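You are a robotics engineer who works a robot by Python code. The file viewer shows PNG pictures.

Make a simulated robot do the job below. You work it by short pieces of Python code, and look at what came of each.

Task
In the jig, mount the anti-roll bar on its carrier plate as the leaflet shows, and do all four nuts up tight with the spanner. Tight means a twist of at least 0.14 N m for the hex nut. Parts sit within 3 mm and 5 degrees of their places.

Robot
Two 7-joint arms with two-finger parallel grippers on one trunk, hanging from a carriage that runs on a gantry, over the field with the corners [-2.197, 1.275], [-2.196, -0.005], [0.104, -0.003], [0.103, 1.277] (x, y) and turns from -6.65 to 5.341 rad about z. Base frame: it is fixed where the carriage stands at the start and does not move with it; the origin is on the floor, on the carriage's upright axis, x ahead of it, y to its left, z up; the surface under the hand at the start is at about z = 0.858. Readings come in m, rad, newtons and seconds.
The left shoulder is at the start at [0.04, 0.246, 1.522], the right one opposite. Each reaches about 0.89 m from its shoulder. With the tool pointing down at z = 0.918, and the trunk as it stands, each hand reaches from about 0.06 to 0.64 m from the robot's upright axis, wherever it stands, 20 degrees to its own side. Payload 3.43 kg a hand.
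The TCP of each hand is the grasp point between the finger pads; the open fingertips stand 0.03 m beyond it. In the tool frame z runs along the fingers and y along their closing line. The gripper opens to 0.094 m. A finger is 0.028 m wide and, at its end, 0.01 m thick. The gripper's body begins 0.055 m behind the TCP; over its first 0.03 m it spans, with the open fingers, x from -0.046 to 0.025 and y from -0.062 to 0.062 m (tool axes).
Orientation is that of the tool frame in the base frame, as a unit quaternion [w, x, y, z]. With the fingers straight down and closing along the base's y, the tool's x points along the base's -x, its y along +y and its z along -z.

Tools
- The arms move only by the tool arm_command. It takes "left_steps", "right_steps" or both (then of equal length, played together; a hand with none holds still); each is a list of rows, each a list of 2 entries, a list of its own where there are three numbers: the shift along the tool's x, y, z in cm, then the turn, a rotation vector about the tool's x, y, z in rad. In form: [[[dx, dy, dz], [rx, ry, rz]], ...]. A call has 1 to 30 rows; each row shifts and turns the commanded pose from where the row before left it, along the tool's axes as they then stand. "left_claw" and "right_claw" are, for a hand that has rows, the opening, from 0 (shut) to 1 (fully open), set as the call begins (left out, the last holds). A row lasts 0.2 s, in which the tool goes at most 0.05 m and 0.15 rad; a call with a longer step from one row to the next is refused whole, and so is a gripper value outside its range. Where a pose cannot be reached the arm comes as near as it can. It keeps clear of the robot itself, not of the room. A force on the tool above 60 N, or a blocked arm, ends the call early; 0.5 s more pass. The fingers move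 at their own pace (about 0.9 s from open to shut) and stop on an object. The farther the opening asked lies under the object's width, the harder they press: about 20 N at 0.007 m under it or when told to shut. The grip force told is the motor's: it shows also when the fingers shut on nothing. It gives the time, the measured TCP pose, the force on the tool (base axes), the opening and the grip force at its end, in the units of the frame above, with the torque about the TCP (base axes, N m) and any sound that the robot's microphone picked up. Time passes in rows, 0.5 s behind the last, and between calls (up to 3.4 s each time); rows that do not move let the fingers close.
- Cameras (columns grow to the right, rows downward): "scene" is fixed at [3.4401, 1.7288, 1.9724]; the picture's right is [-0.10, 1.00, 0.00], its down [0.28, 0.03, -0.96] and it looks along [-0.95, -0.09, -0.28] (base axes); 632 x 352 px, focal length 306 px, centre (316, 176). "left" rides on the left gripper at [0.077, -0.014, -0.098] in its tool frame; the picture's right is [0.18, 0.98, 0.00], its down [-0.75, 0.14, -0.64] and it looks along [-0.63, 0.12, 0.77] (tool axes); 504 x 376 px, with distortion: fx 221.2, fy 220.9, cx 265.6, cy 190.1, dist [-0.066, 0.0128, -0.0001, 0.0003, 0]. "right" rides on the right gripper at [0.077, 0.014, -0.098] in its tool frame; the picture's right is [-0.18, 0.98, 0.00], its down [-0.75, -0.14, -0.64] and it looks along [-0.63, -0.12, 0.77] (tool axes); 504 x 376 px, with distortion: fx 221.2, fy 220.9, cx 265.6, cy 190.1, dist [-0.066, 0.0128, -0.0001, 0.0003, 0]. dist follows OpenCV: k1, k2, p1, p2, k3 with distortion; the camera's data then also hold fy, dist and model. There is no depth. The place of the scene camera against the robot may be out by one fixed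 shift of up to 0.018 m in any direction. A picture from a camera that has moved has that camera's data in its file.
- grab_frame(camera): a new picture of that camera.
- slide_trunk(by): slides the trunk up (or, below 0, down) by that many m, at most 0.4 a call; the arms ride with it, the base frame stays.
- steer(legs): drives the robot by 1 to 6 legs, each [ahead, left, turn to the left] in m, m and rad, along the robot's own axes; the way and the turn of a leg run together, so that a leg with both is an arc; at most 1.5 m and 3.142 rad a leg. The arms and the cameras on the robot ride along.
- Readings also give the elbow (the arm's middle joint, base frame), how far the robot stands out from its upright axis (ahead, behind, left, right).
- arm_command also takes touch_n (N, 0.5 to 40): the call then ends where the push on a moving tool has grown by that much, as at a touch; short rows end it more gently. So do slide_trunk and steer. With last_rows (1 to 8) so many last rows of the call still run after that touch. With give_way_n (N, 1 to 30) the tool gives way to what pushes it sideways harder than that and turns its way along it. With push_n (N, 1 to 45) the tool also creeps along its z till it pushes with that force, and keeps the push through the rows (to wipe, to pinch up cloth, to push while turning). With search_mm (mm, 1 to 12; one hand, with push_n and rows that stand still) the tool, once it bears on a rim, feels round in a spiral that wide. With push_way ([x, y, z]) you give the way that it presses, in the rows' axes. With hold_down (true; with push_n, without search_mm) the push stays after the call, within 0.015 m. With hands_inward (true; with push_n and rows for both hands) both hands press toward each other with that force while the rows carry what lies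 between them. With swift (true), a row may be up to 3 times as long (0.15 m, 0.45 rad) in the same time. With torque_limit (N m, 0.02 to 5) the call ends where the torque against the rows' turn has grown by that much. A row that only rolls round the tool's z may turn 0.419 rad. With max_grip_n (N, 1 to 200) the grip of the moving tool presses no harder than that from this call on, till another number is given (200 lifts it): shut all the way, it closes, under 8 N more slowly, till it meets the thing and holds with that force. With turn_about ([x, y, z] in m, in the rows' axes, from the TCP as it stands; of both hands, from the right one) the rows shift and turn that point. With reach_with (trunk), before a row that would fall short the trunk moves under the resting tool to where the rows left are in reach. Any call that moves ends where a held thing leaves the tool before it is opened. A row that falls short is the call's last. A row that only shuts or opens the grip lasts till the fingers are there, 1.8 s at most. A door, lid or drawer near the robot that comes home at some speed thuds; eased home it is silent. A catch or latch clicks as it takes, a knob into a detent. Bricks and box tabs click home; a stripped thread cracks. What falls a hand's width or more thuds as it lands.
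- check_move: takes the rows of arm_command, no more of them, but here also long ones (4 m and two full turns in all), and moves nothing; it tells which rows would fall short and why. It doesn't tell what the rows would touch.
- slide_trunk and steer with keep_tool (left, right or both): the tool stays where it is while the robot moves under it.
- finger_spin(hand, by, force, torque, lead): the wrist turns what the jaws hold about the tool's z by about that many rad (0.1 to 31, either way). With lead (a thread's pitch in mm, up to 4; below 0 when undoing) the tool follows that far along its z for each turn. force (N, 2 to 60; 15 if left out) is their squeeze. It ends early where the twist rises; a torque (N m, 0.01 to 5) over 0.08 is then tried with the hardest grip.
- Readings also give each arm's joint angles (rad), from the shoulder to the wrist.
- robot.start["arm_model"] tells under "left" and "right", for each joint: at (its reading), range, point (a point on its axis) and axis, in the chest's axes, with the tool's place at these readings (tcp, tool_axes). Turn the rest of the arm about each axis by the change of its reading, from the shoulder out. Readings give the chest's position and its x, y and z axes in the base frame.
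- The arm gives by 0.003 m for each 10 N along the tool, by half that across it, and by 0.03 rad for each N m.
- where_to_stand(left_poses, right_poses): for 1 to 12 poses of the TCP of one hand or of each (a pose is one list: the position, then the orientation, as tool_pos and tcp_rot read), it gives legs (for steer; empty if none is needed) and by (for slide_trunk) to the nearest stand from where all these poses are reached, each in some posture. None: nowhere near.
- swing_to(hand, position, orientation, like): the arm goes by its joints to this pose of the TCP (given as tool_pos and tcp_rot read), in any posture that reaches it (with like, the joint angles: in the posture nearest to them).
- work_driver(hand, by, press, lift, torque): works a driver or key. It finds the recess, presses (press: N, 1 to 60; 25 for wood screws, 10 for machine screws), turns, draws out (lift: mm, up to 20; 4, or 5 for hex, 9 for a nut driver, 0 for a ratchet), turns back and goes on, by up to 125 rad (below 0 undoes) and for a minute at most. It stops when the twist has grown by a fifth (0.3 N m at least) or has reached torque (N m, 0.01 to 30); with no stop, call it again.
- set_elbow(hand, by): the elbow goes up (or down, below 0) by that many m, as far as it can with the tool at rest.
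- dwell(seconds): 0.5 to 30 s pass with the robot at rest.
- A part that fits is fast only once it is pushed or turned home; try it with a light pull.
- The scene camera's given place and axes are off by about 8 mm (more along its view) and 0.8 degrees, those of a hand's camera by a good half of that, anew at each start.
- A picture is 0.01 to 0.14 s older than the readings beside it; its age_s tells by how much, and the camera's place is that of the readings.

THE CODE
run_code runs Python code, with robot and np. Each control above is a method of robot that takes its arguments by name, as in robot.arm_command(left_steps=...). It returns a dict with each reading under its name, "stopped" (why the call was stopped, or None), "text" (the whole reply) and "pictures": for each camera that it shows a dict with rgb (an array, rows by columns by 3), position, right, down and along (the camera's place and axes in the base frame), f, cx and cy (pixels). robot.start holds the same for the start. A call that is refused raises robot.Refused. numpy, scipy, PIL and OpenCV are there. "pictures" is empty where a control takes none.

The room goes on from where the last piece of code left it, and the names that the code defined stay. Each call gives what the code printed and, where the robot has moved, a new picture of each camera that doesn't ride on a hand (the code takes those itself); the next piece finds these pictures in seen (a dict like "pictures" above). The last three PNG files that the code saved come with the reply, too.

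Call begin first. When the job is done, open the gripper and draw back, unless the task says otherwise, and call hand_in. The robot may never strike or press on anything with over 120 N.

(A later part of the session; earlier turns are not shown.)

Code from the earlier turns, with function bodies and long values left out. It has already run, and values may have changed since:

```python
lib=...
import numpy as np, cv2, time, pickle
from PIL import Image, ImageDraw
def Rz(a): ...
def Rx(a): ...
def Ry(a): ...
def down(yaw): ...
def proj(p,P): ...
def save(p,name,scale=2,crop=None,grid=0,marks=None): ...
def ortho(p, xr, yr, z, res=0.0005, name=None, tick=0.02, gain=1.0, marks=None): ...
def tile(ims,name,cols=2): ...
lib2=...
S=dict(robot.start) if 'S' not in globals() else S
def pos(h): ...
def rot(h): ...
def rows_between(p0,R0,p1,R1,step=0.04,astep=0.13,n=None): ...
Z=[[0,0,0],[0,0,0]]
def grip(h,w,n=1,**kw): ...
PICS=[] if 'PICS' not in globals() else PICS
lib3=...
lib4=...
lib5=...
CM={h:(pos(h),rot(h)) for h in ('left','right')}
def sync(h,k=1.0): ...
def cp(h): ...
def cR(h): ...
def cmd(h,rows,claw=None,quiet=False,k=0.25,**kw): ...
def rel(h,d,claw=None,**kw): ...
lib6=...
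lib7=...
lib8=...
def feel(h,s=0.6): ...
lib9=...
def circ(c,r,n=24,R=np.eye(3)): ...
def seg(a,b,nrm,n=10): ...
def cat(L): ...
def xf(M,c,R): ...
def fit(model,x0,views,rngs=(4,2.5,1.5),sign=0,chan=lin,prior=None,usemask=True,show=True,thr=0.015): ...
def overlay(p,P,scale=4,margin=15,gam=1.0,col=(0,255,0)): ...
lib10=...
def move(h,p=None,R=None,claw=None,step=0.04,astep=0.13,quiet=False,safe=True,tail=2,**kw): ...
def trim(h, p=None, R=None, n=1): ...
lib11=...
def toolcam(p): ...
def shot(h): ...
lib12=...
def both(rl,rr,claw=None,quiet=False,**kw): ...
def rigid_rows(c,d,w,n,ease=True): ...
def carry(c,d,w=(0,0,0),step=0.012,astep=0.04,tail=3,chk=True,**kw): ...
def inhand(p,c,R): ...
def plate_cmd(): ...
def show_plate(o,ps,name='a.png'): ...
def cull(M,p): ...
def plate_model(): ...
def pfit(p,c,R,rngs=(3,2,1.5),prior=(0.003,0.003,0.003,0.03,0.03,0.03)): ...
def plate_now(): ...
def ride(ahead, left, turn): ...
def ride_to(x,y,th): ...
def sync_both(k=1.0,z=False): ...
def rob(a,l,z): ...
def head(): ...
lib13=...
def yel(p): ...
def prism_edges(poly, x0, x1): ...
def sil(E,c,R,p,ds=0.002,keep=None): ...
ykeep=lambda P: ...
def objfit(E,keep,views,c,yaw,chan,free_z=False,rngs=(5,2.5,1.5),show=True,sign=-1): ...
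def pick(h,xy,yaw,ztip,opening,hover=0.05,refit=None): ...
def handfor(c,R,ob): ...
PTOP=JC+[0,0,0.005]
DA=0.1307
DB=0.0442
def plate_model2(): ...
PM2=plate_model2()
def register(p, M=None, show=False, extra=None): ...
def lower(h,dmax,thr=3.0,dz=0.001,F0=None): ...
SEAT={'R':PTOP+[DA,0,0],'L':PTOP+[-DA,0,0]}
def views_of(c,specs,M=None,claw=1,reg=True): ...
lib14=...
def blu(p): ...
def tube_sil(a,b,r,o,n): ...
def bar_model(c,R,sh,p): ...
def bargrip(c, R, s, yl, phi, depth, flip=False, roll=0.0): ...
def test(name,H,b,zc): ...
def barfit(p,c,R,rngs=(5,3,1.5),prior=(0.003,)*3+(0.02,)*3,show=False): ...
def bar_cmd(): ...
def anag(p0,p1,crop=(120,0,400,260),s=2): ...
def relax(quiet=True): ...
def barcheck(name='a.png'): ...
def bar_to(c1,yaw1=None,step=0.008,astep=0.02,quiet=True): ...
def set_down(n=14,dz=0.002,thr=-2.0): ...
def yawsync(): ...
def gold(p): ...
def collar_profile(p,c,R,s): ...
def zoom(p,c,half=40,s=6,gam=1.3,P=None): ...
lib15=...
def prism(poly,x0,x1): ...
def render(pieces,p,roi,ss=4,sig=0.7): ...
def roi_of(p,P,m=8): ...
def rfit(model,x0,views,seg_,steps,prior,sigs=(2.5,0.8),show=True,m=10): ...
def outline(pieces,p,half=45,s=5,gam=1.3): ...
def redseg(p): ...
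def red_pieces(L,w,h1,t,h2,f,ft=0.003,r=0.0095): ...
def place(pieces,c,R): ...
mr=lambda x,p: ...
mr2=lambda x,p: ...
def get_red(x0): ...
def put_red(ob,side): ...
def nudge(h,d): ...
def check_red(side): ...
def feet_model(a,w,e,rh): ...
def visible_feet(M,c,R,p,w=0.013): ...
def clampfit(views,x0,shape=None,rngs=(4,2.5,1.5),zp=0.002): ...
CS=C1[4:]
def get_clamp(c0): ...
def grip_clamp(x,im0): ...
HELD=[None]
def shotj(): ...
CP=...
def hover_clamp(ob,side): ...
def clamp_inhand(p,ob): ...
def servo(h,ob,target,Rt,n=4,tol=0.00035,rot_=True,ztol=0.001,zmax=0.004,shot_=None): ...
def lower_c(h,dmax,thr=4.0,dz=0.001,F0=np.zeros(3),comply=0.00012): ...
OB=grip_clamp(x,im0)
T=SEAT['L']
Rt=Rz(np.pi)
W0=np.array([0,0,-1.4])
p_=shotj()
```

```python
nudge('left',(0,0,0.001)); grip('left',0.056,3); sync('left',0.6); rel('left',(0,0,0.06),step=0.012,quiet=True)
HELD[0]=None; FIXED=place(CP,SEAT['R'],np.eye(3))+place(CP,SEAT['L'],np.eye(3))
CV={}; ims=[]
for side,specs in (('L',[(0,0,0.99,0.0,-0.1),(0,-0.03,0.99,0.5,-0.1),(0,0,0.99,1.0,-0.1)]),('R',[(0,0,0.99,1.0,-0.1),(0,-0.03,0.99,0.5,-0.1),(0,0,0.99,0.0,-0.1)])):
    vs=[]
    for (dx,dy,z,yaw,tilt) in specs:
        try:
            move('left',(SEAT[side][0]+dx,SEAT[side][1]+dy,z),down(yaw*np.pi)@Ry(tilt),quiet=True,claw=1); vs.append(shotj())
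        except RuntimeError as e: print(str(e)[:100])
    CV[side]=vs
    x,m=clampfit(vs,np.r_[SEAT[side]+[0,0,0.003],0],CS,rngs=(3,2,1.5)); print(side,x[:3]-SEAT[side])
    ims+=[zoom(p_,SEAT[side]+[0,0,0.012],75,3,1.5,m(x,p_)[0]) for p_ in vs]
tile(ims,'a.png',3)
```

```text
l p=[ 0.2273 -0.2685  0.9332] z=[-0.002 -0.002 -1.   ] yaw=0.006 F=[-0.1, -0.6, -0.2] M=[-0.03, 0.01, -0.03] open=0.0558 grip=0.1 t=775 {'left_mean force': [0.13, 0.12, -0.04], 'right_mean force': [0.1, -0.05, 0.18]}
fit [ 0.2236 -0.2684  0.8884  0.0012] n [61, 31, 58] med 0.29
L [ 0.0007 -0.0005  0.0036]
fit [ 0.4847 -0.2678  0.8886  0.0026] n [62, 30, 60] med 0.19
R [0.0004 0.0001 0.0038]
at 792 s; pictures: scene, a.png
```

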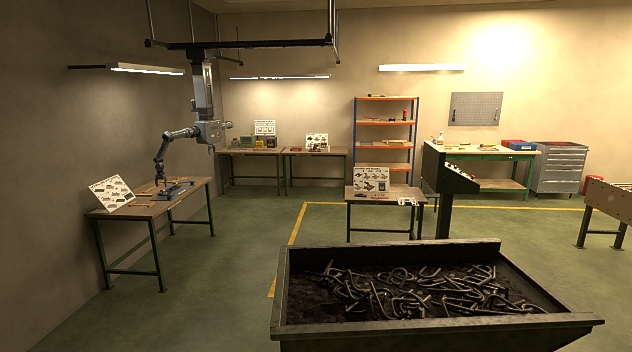

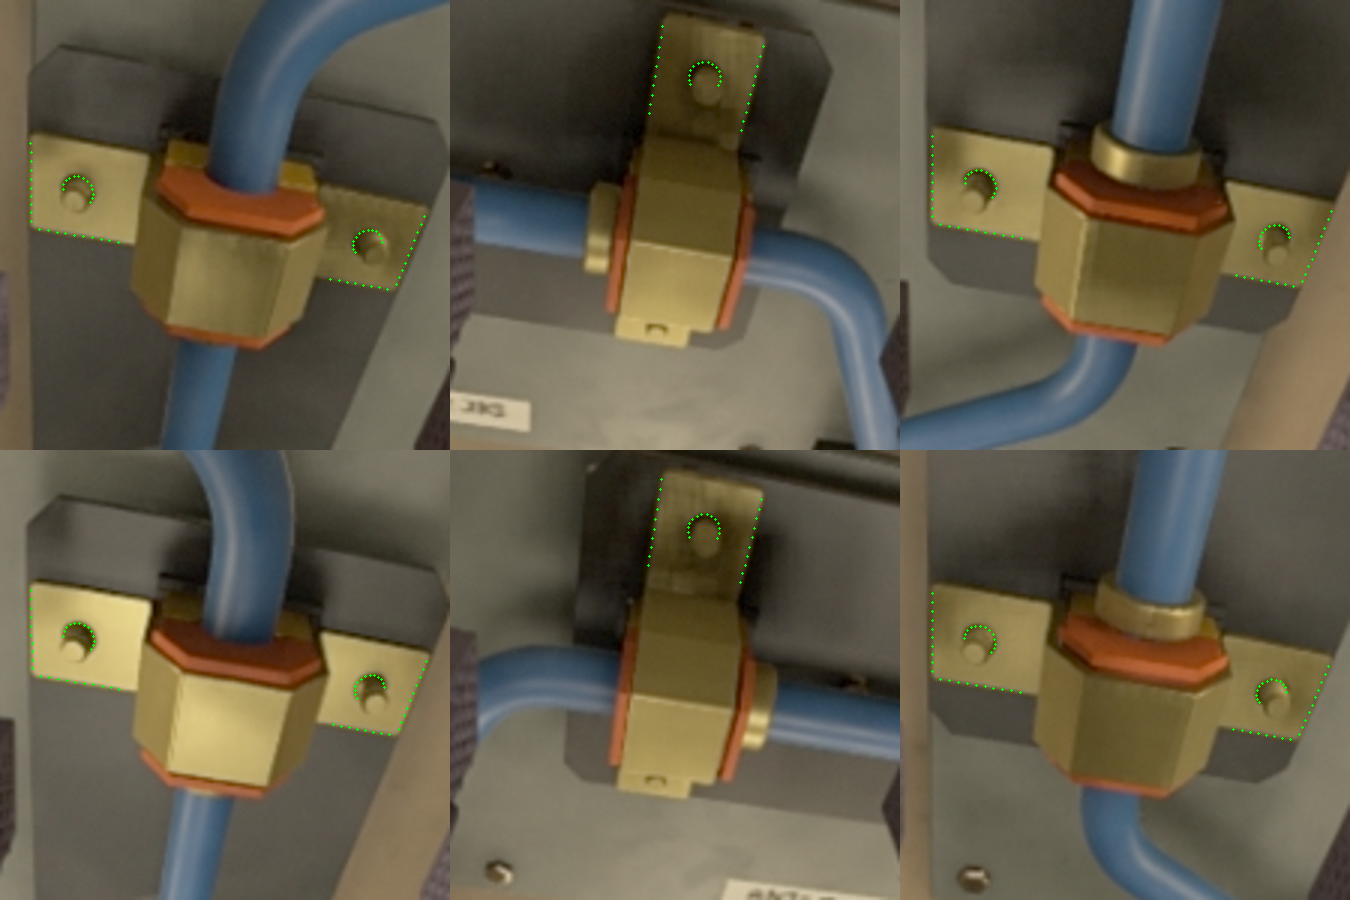

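```python
open('lib_all.py','w').write('\n'.join([lib,lib2,lib3,lib4,lib5,lib6,lib7,lib8,lib9,lib10,lib11,lib12,lib13,lib14,lib15]))
move('left',(0.1,-0.35,1.0),down(0.5*np.pi),quiet=True)
NV=views_of((0,0),[(-0.11,-0.38,0.93,0.5,0.1),(-0.11,-0.385,0.93,1.0,0.0),(-0.12,-0.39,0.94,0.0,0.0),(-0.12,-0.44,0.96,0.5,0.15)],reg=False)
tile([ortho(p_,(-0.24,-0.02),(-0.50,-0.345),0.866,0.00028,tick=0.02,gain=1.3) for p_ in NV],'a.png',2)
def sideview(p,x=0.014,res=0.0001):
    q=toolcam(p); ys=np.arange(-0.04,0.04,res); zs=np.arange(-0.025,0.04,res); Y,Zz=np.meshgrid(ys,zs)
    uv=proj(q,np.c_[np.full(Y.size,x),Y.ravel(),Zz.ravel()]).astype(np.float32)
    o=cv2.remap(p['rgb'],uv[:,0].reshape(Y.shape),uv[:,1].reshape(Y.shape),cv2.INTER_CUBIC); o=(255*(o/255.)**(1/1.8)).astype(np.uint8)
    im=Image.fromarray(o); d=ImageDraw.Draw(im)
    for y in np.arange(-0.03,0.031,0.01):
        for z in np.arange(-0.02,0.041,0.01):
            u=(y+0.04)/res; v=(z+0.025)/res; d.line([u-3,v,u+3,v],fill=(0,255,255)); d.line([u,v-3,u,v+3],fill=(0,255,255)); d.text((u+3,v+2),'%d,%d'%(round(y*1000),round(z*1000)),fill=(0,255,255))
    return im
q=[q for q in PICS if q['cam']=='left' and 0.007<q.get('open',0)<0.008][-1]
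sideview(q).save('b.png')
```

```text
at 809 s; pictures: scene, a.png, b.png
```

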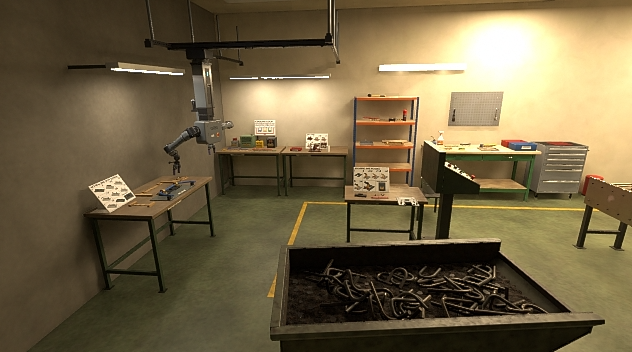

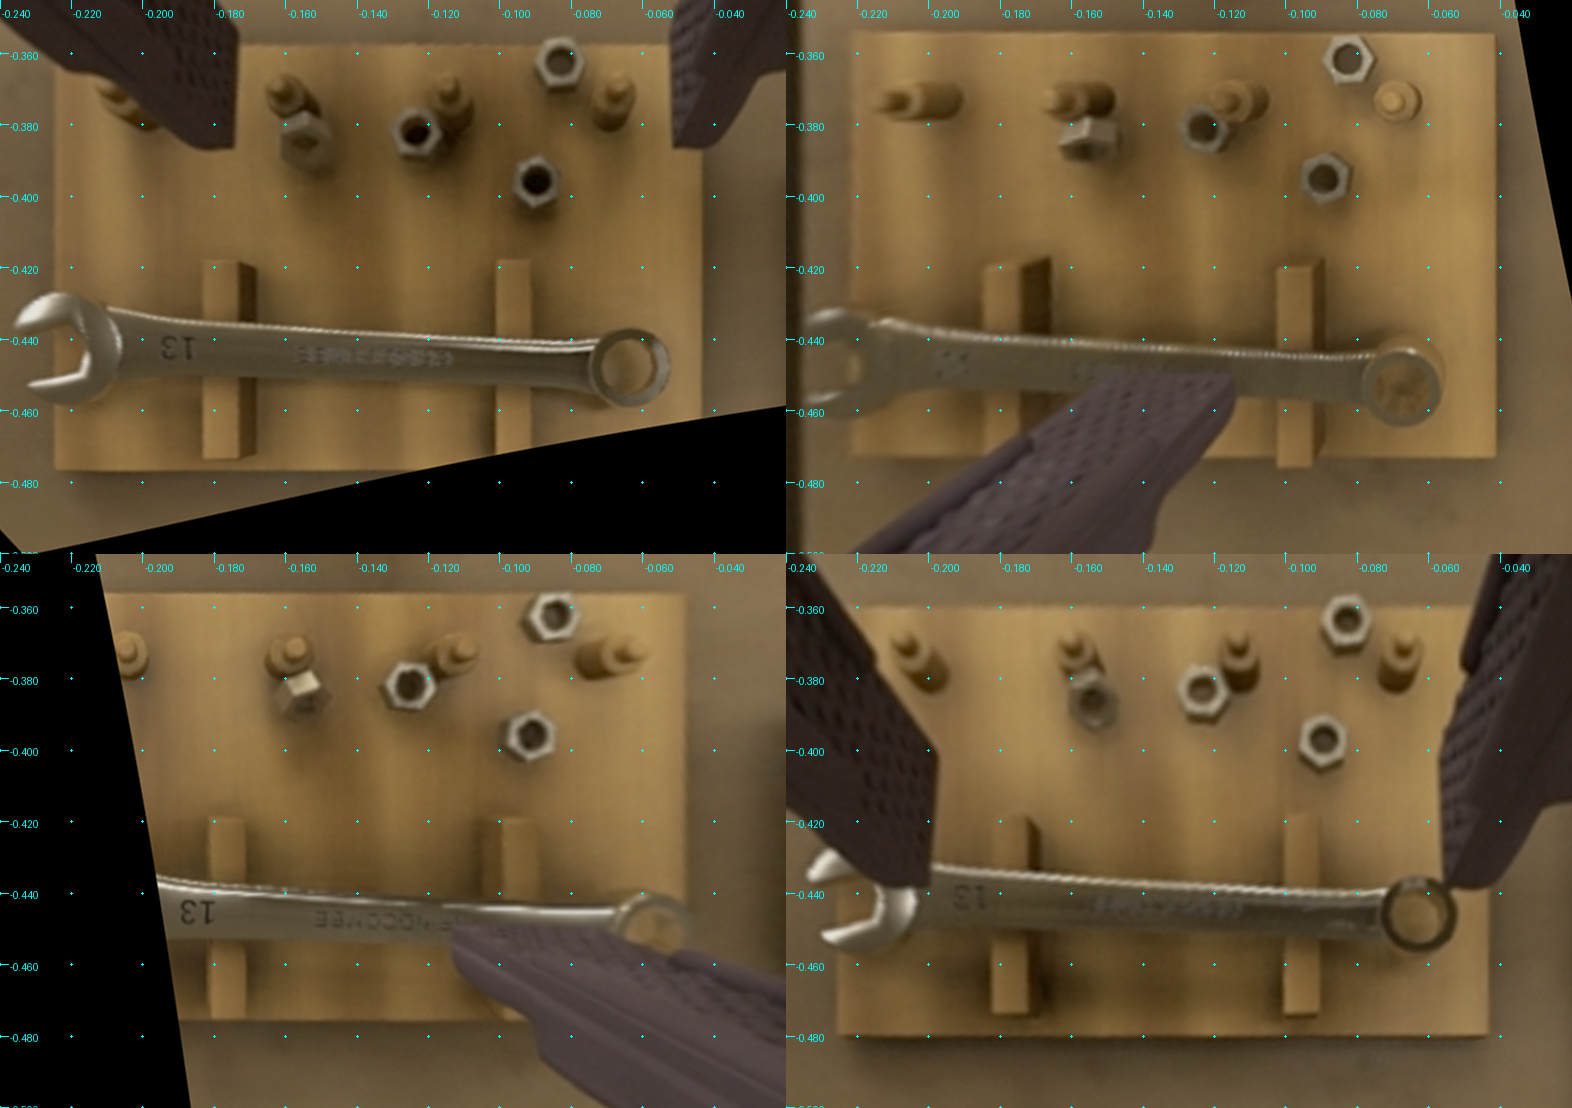

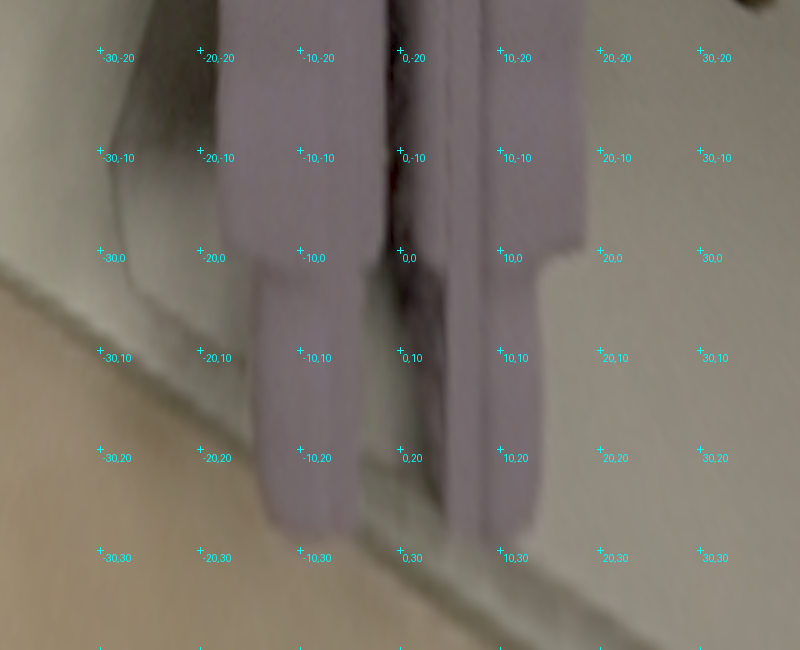

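```python
lib16=r'''
def chroma(p):
    if 'ch' not in p:
        a=p['rgb'].astype(np.float32)+4; p['ch']=(a[...,0]-a[...,2])/(a[...,0]+a[...,2])
    return p['ch']
def bluec(p):
    if 'bc' not in p:
        g=p['rgb'][...,2].astype(np.float32); p['bc']=g/40
    return p['bc']
def nut_model(af=0.013,rh=0.0038):
    L=[]
    for k in range(6):
        a=k*np.pi/3; n=np.array([np.cos(a),np.sin(a),0]); t=np.array([-np.sin(a),np.cos(a),0])
        L.append(seg(n*af/2-t*0.003,n*af/2+t*0.003,n,5))
    P,N,T=circ((0,0,0),rh,18); L.append((P,-N,T)); return cat(L)
NM=nut_model()
def nutfit(views,x0,zp=0.0005,rngs=(2.5,1.5,1.5),show=True,M=None):
    M=NM if M is None else M
    m=lambda x,p: xf(M,x[:3],Rz(x[3]))
    return fit(m,x0,views,rngs=rngs,chan=bluec,sign=-1,prior=(0.003,0.003,zp,0.3),show=show,thr=0.02)
def nut_wire(c,R,h=0.0065):
    a=np.arange(6)*np.pi/3+np.pi/6; V=np.c_[np.cos(a),np.sin(a),0*a]*0.0075
    return np.r_[NM[0],V-[0,0,h],V-[0,0,h/2]]@R.T+c
'''
exec(lib16)
NUT={}
for k,x0 in ((1,(-0.0825,-0.3622,0.866,0.52)),(2,(-0.0895,-0.3958,0.866,0.0)),(3,(-0.1235,-0.3822,0.866,0.52))):
    NUT[k]=nutfit(NV,np.array(x0),zp=0.003)
x=fit(lambda x,p: xf(nut_model(*x[4:]),x[:3],Rz(x[3])),np.r_[NUT[2],0.013,0.0038],[NV[0]],rngs=(1.5,1.5),chan=bluec,sign=-1,prior=(0.003,0.003,1e-5,0.3,0.002,0.002))
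tile([zoom(p_,NUT[k][:3],16,10,1.3,nut_wire(NUT[k][:3],Rz(NUT[k][3]))) for k in (2,3) for p_ in NV]+[zoom(p_,(-0.155,-0.384,0.866),16,10,1.3) for p_ in NV],'a.png',4)
```

```text
fit [-0.0831 -0.3613  0.864   0.5754] n [48, 48, 48, 48] med 0.31
fit [-0.0899 -0.3953  0.8641 -0.1435] n [48, 48, 48, 48] med 0.33
fit [-0.1242 -0.3811  0.864   0.4306] n [48, 45, 48, 48] med 0.32
fit [-0.0899 -0.3949  0.8641 -0.153   0.0126  0.0042] n [48] med 0.09
at 809 s; pictures: a.png
```

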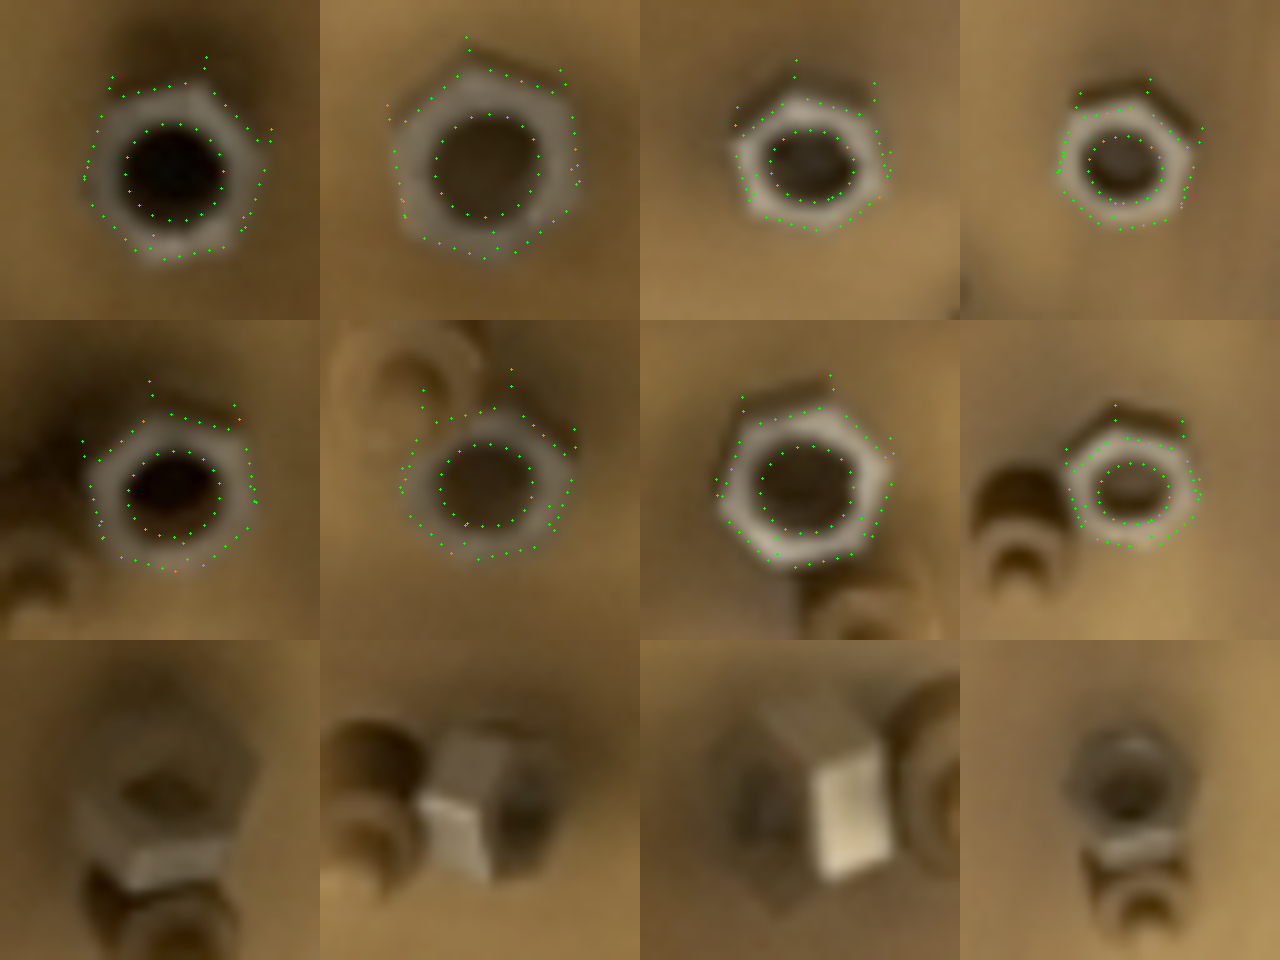

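```python
NM=nut_model(0.0127,0.0041)
def peg_pts(x,y,r=0.006): return circ((x,y,0),r,24)[0][:,:2]
def box_pts(x0,x1,y0,y1): return np.array([[x,y] for x in np.linspace(x0,x1,6) for y in np.linspace(y0,y1,25)])
OBS=[peg_pts(x,-0.3738) for x in (-0.068,-0.113,-0.158,-0.203)]+[box_pts(-0.101,-0.090,-0.474,-0.418),box_pts(-0.183,-0.172,-0.474,-0.418),box_pts(-0.23,-0.055,-0.452,-0.437)]
def clearance(c,ang,off,others,op=0.019):
    # ang: direction of tool x; nut at x_t=off
    pts=np.concatenate(OBS+[peg_pts(o[0],o[1],0.0075) for o in others])-np.array(c[:2])
    u=pts@[np.cos(ang),np.sin(ang)]+off; v=np.abs(pts@[-np.sin(ang),np.cos(ang)])
    du=np.maximum(np.abs(u)-0.0142,0); dv=np.maximum(np.maximum(0.0065-v,v-(op/2+0.0105)),0)
    return np.hypot(du,dv).min()
N4=np.array([-0.155,-0.384,0.866,0])
for k in (2,1,3):
    oth=[NUT[j] for j in NUT if j!=k and not (k!=2 and j==2)]+[N4]
    print(k,[(int(np.degrees(NUT[k][3]+np.pi/2+i*np.pi/3))%360,round(clearance(NUT[k],NUT[k][3]+np.pi/2+i*np.pi/3,0.009,oth)*1000,1)) for i in range(6)])
OFF=0.009
def nut_pose(c,ang,ztip,off=OFF):
    R=down(ang-np.pi); return np.array([c[0],c[1],ztip+0.03])-off*R[:,0],R
def nut_hover(c,ang):
    p,R=nut_pose(c,ang,0.90); move('left',p,R,claw=0.019/0.094,quiet=True)
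    p,R=nut_pose(c,ang,0.884); move('left',p,R,quiet=True); trim('left')
    pa=shot('left'); x=nutfit([pa],np.r_[c[:2],0.8643,ang-np.pi/2],zp=1e-4,rngs=(3,2,1.5))
    zoom(pa,x[:3],40,8,1.4,nut_wire(x[:3],Rz(x[3]))).save('a.png'); print(S['left_joint angles']); return x
move('left',(-0.1,-0.39,0.95),down(0),quiet=True)
ang=NUT[2][3]+np.pi/2+np.pi/3
x=nut_hover(NUT[2],ang)
```

```text
2 [(81, np.float64(0.9)), (141, np.float64(0.0)), (201, np.float64(0.0)), (261, np.float64(0.0)), (321, np.float64(3.1)), (21, np.float64(0.0))]
1 [(122, np.float64(0.0)), (182, np.float64(0.0)), (242, np.float64(0.0)), (302, np.float64(5.9)), (2, np.float64(1.3)), (62, np.float64(0.0))]
3 [(114, np.float64(0.0)), (174, np.float64(0.0)), (234, np.float64(0.0)), (294, np.float64(0.0)), (354, np.float64(0.0)), (54, np.float64(0.0))]
trim (array([1., 1., 0.]), array([-0.9,  1.9,  0.6]))
fit [-0.0897 -0.395   0.8643  0.9579] n [45] med 0.20
[1.162, 0.328, -2.019, 1.323, -0.916, -0.237, -2.569]
at 815 s; pictures: scene, a.png
```

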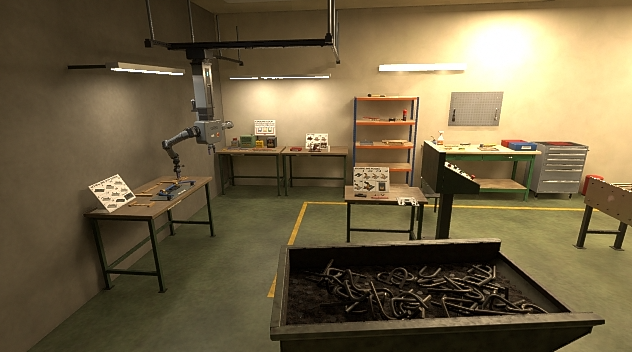

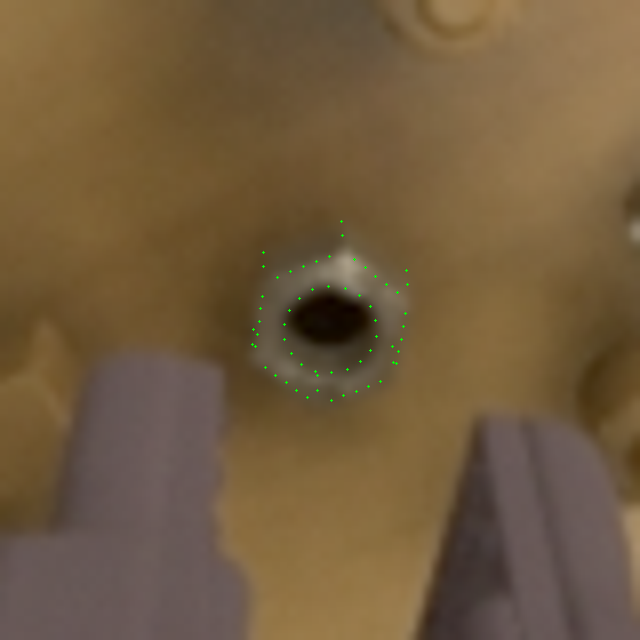

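```python
move('left',(-0.1,-0.39,0.94),down(0.3*np.pi),quiet=True)
ang=0.93+np.pi/2+np.pi
x=nut_hover(NUT[2],ang)
def nut_grip(x,ang,off=OFF,zb=0.858):
    p,R=nut_pose(x,ang,0.868,off); move('left',p,R,step=0.005,quiet=True,touch_n=2.5,safe=False)
    for i in range(3):
        pa=shot('left'); y=nutfit([pa],np.r_[x[:2],0.8643,ang-np.pi/2],zp=1e-4,show=False)
        loc=pa['eR'].T@(y[:3]-pa['ep']); print('nut in tool',np.round(loc*1000,2),'dyaw %.3f'%(y[3]+np.pi/2-ang))
        e=np.array([loc[0]-off,loc[1],0])
        if np.linalg.norm(e)<0.0007: break
        nudge('left',0.8*pa['eR']@e)
    nudge('left',(0,0,-0.004))
    F=lower_c('left',0.010,1.5,F0=feel('left'),comply=0); zc=pos('left')[2]
    assert abs(zc-0.03-zb)<0.0025,zc
    nudge('left',(0,0,0.002)); 
    grip('left',0,3); print(feel('left'))
    pb=shot('left'); y=nutfit([pb],np.r_[x[:2],0.8643,ang-np.pi/2],zp=1e-4)
    return pb,y,zc
pb,y,zc=nut_grip(x,ang)
print(pb['eR'].T@(y[:3]-pb['ep']),zc,pb['ep'])
im1=zoom(pb,y[:3],30,10,1.6,nut_wire(y[:3],Rz(y[3]))); ob=inhand(pb,y[:3],Rz(y[3]))
rel('left',(0,0,0.05),step=0.01,quiet=True); pc=shot('left')
tile([im1,zoom(pc,pc['ep']+pc['eR']@ob[0],30,10,1.6,nut_wire(pc['ep']+pc['eR']@ob[0],pc['eR']@ob[1]))],'a.png')
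```

```text
trim (array([-0.9,  1. ,  1.9]), array([ 0.5, -1.7, -1.6]))
fit [-0.0909 -0.3953  0.8644  4.0421] n [48] med 0.27
[0.742, 0.349, -1.278, 1.237, -1.216, -0.695, 0.234]
nut in tool [12.24 -1.66 29.72] dyaw -0.021
nut in tool [ 7.51  1.39 33.41] dyaw -0.033
nut in tool [ 8.24 -0.63 33.8 ] dyaw -0.037
lowered 6 steps; z 0.8878 F [ 1.   -0.05  4.15]
l p=[-0.0982 -0.3883  0.8889] z=[ 0.003  0.001 -1.   ] yaw=2.499 F=[-1.1, -0.5, -0.3] M=[-0.03, 0.02, -0.02] open=0.0121 grip=19.3 t=836 {'left_mean force': [0.43, 0.0, 0.34], 'right_mean force': [0.11, -0.05, 0.18]}
[0.04 0.26 0.2 ]
fit [-0.09   -0.395   0.8643  4.107 ] n [21] med 0.14
[0.0105 0.0003 0.0246] 0.8878 [-0.0983 -0.3885  0.8889]
at 838 s; pictures: scene, a.png
```

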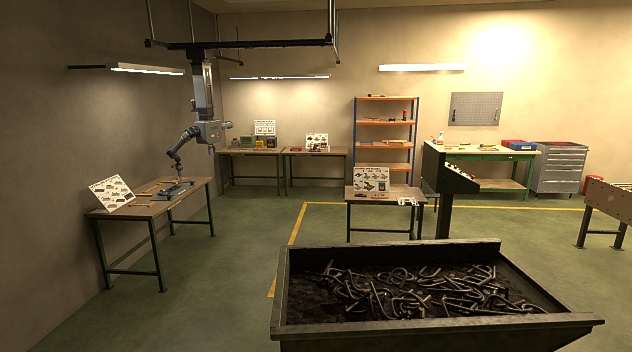

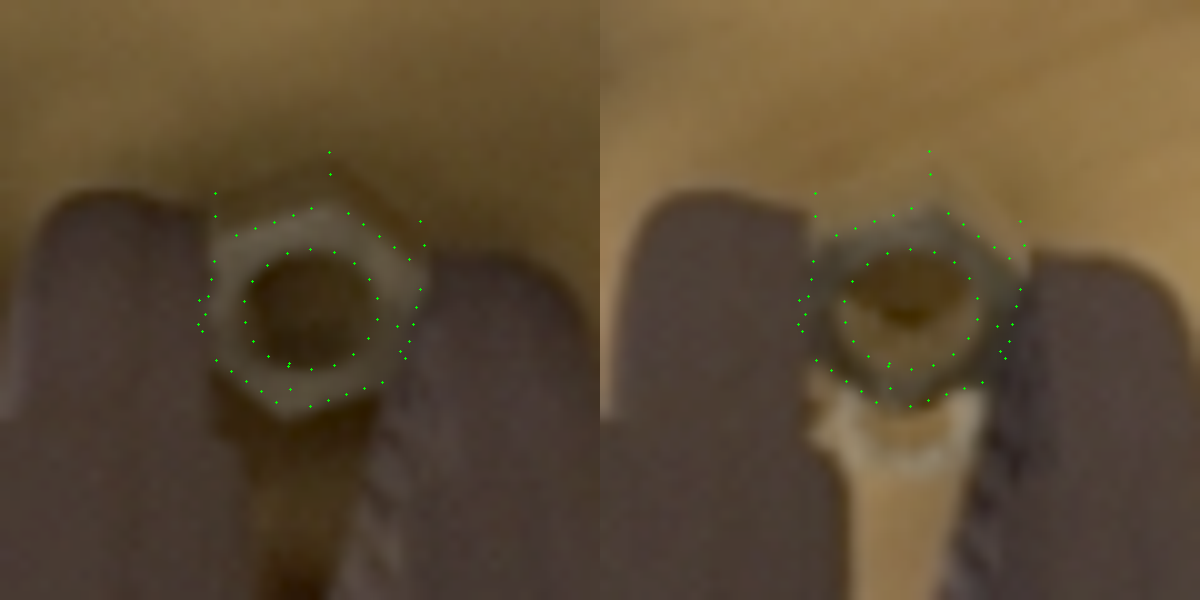

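```python
def nut_inhand(p,z,x0=0.010,show=True):
    q=toolcam(p); P,N,T=NM; k=np.ones(len(P),bool); k[5*0:5*1]=False; k[15:20]=False; M=(P[k],N[k],T[k])
    Rn=Rx(np.pi)@Rz(np.pi/2)
    x=fit(lambda x,p: xf(M,np.array([x[0],x[1],z]),Rn),[x0,0],[q],rngs=(2.5,1.5,1.5),chan=bluec,sign=-1,usemask=False,prior=(0.003,0.0005),show=show,thr=0.02)
    return np.array([x[0],x[1],z]),Rn
nb=nut_inhand(pb,0.0246)
STUD={'Ln':PTOP+[-DA,DB,0.014],'Lf':PTOP+[-DA,-DB,0.014],'Rn':PTOP+[DA,DB,0.014],'Rf':PTOP+[DA,-DB,0.014]}
YAW0={'Ln':np.pi/2,'Rn':np.pi/2,'Lf':-np.pi/2,'Rf':-np.pi/2}
NB=(nb[0]+[0,0,0.0065],np.diag([1.,-1,-1]))   # bottom centre of the nut in the hand
HELD[0]=[nut_wire(nb[0],nb[1])]
def nut_over(s,h,dyaw=0.0,**kw):
    R=down(YAW0[s]+dyaw); return move('left',STUD[s]+[0,0,h]-R@NB[0],R,quiet=True,**kw)
s='Ln'
move('left',(0.05,-0.27,1.0),down(np.pi/2),quiet=True)
nut_over(s,0.07); nut_over(s,0.02,step=0.012,tail=4)
Rt=down(YAW0[s])@NB[1]
p_,d=servo('left',NB,STUD[s]+[0,0,0.019],Rt,n=3,tol=0.0007,ztol=0.002)
def stud_marks(s): return np.r_[circ(STUD[s],0.0031,12)[0],circ(STUD[s]-[0,0,0.0103],0.0046,16)[0]]
tile([zoom(pb,pb['ep']+pb['eR']@nb[0],30,10,1.6,nut_wire(pb['ep']+pb['eR']@nb[0],pb['eR']@nb[1])),zoom(p_,STUD[s],30,10,1.6,stud_marks(s))],'a.png')
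overlay(p_,xf(PM2,PTOP,np.eye(3))[0],2,gam=1.5).save('b.png')
```

```text
fit [0.0104 0.0002] n [38] med 0.27
servo d [-1.15 -0.93 -0.85] w [-2.6 -1.8  0.7] reg [ 0.4 -0.8 -0.  -1.  -1.2  1.3] F [-0.3  0.   0. ]
servo d [ 0.03 -0.91 -0.62] w [-2.3 -0.8  1.6] reg [ 0.1 -0.9 -0.4 -1.  -1.1  2.7] F [-0.   0.2  0.2]
servo d [-0.06 -0.88 -0.65] w [-2.3 -0.4  1.1] reg [ 0.2 -0.8 -0.4 -0.9 -0.9  2.3] F [ 0.6 -0.  -0.4]
at 845 s; pictures: scene, a.png, b.png
```

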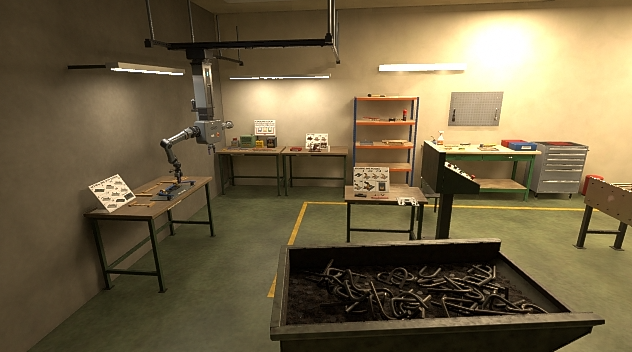

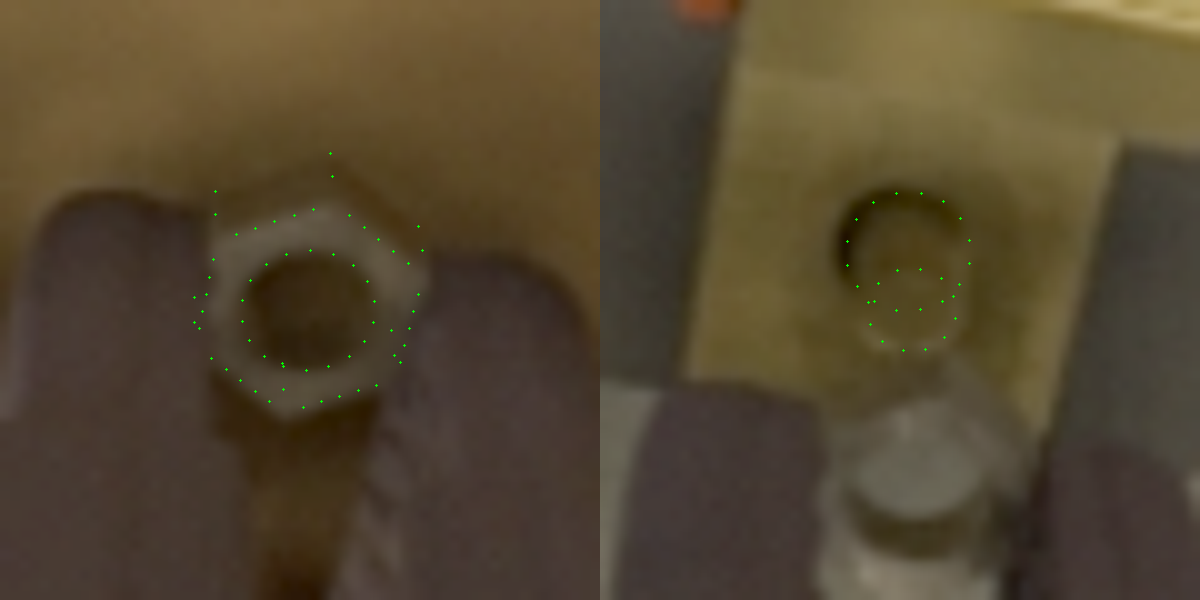

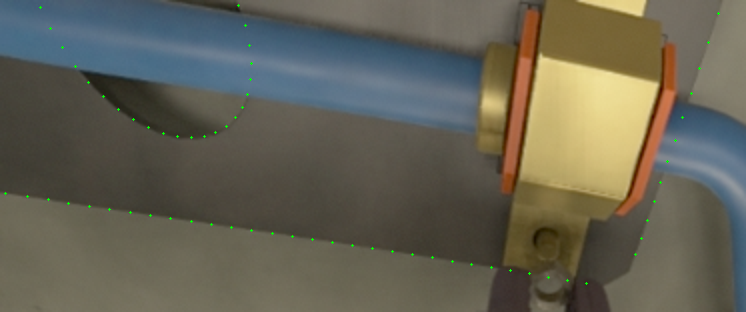

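```python
nudge('left',(0,0,-0.008)); nudge('left',(0,0,-0.008))
p_,d=servo('left',NB,STUD[s]+[0,0,0.002],Rt,n=9,tol=0.00035,ztol=0.0012,rot_=False)
im1=zoom(p_,STUD[s],25,10,1.8,stud_marks(s)[:12])
F0=feel('left')
for i in range(8):
    r=nudge('left',(0,0,-0.0008)); F=np.array(r['left_mean force'])-F0
    p_=shotj(); print(np.round((p_['gp']+p_['gR']@NB[0]-STUD[s])*1000,2),F.round(1))
    if F[2]>1.5: break
tile([im1,zoom(p_,STUD[s],25,10,1.8,stud_marks(s)[:12])],'a.png')
```

```text
servo d [-0.25 -0.2  -2.68] w [-2.9 -0.2  1.2] reg [-0.3 -0.6 -0.6 -0.3 -1.   1.6] F [ 0.  -0.3 -0.5]
servo d [-0.03  0.3   0.11] w [-2.6 -2.1  1. ] reg [-0.1 -0.5  0.1 -1.9 -0.6  1.9] F [-0.1  0.3 -0.3]
[ 0.11 -0.31  1.87] [-0.1  0.1 -0.2]
[ 0.1  -0.26  0.84] [-0.  -0.1 -0.1]
[ 0.04 -0.37 -0.12] [-0.1 -0.2 -0. ]
[ 0.41 -0.63 -0.43] [-0.  -0.2  0.2]
[ 0.18 -0.33 -2.59] [0.  1.4 0.1]
[ 0.42 -0.3  -2.69] [-0.3  2.7  1.4]
[ 0.2  -0.23 -2.95] [0.  2.7 1.5]
[ 0.2  -0.26 -2.93] [0.1 2.4 3.4]
at 856 s; pictures: scene, a.png
```

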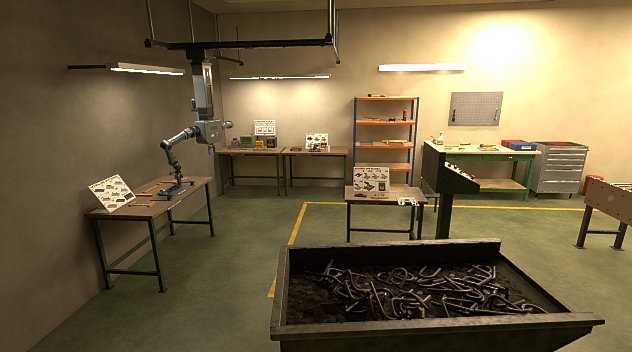

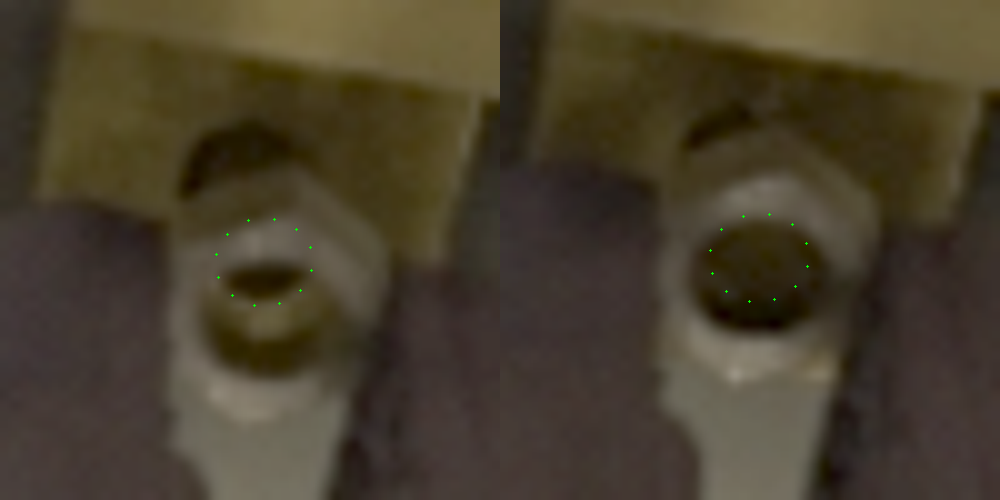

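```python
lib17=r'''
def arc_rows(h,c,dyaw,dz=0.0,astep=0.14,dxy=(0,0)):
    n=max(1,int(np.ceil(abs(dyaw)/astep))); p0,R0=CM[h]; c=np.array(c,float); d=np.array([dxy[0],dxy[1],dz])
    P=[(c+Rz(dyaw*t)@(p0-c)+d*t,Rz(dyaw*t)@R0) for t in np.linspace(0,1,n+1)]
    return [rows_between(*P[i],*P[i+1],n=1)[0] for i in range(n)]
def yaw_of(R): return np.arctan2(-R[0,1],R[1,1])
def twist(h,r,loc):
    # twist about the upright axis through the point loc (tool frame), on the hand
    F=np.array(r.get(h+'_mean force',r[h+'_ft_force'])); M=np.array(r[h+'_moment']); a=rot(h)@np.array(loc)
    return (M-np.cross(a,F))[2]
def turn(h,loc,dyaw,dz=0.0,tail=2,claw=None,astep=0.14,dxy=(0,0),**kw):
    rows=arc_rows(h,cp(h)+cR(h)@np.array(loc),dyaw,dz,astep,dxy)+[Z]*tail
    return cmd(h,rows,claw=claw,quiet=True,k=0,**kw)
'''
exec(lib17)
nudge('left',(0,0.0005,0))
loc=NB[0]
def rep(tag,r):
    p_=shotj(); print(tag,np.round((p_['gp']+p_['gR']@NB[0]-STUD[s])*1000,2),'yaw %.2f'%(yaw_of(rot('left'))-YAW0[s]),'F',r['left_mean force'],'T %.3f'%twist('left',r,loc),'o',S['left_opening']); return p_
r=turn('left',loc,0.45,tail=3); rep('ccw',r)
r=turn('left',loc,0.45,tail=3); pA=rep('ccw',r)
for i in range(4):
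    r=turn('left',loc,-0.45,dz=-0.0001,tail=3); pB=rep('cw',r)
tile([zoom(q,STUD[s],35,7,1.8,stud_marks(s)[:12]) for q in (pA,pB)],'a.png')
```

```text
ccw [-0.56  2.31 -3.24] yaw 0.45 F [-1.07, 4.42, 4.1] T -0.119 o 0.0137
ccw [-4.43  3.41 -3.22] yaw 0.90 F [-3.88, 5.05, 0.96] T -0.033 o 0.0122
  (off by 0.0061 m 0.008 rad)
cw [-2.81  5.3  -3.99] yaw 0.45 F [-2.32, 7.43, 4.33] T -0.001 o 0.0122
cw [-0.09  9.27 -4.65] yaw 0.00 F [0.69, 10.92, 2.64] T 0.044 o 0.0076
  (off by 0.0073 m 0.016 rad)
cw [ 4.09  8.05 -4.09] yaw -0.45 F [5.29, 11.31, -0.13] T 0.032 o 0.0073
cw [ 7.47  5.68 -4.12] yaw -0.90 F [9.55, 8.22, 1.8] T 0.021 o 0.0071
at 866 s; pictures: scene, a.png
```

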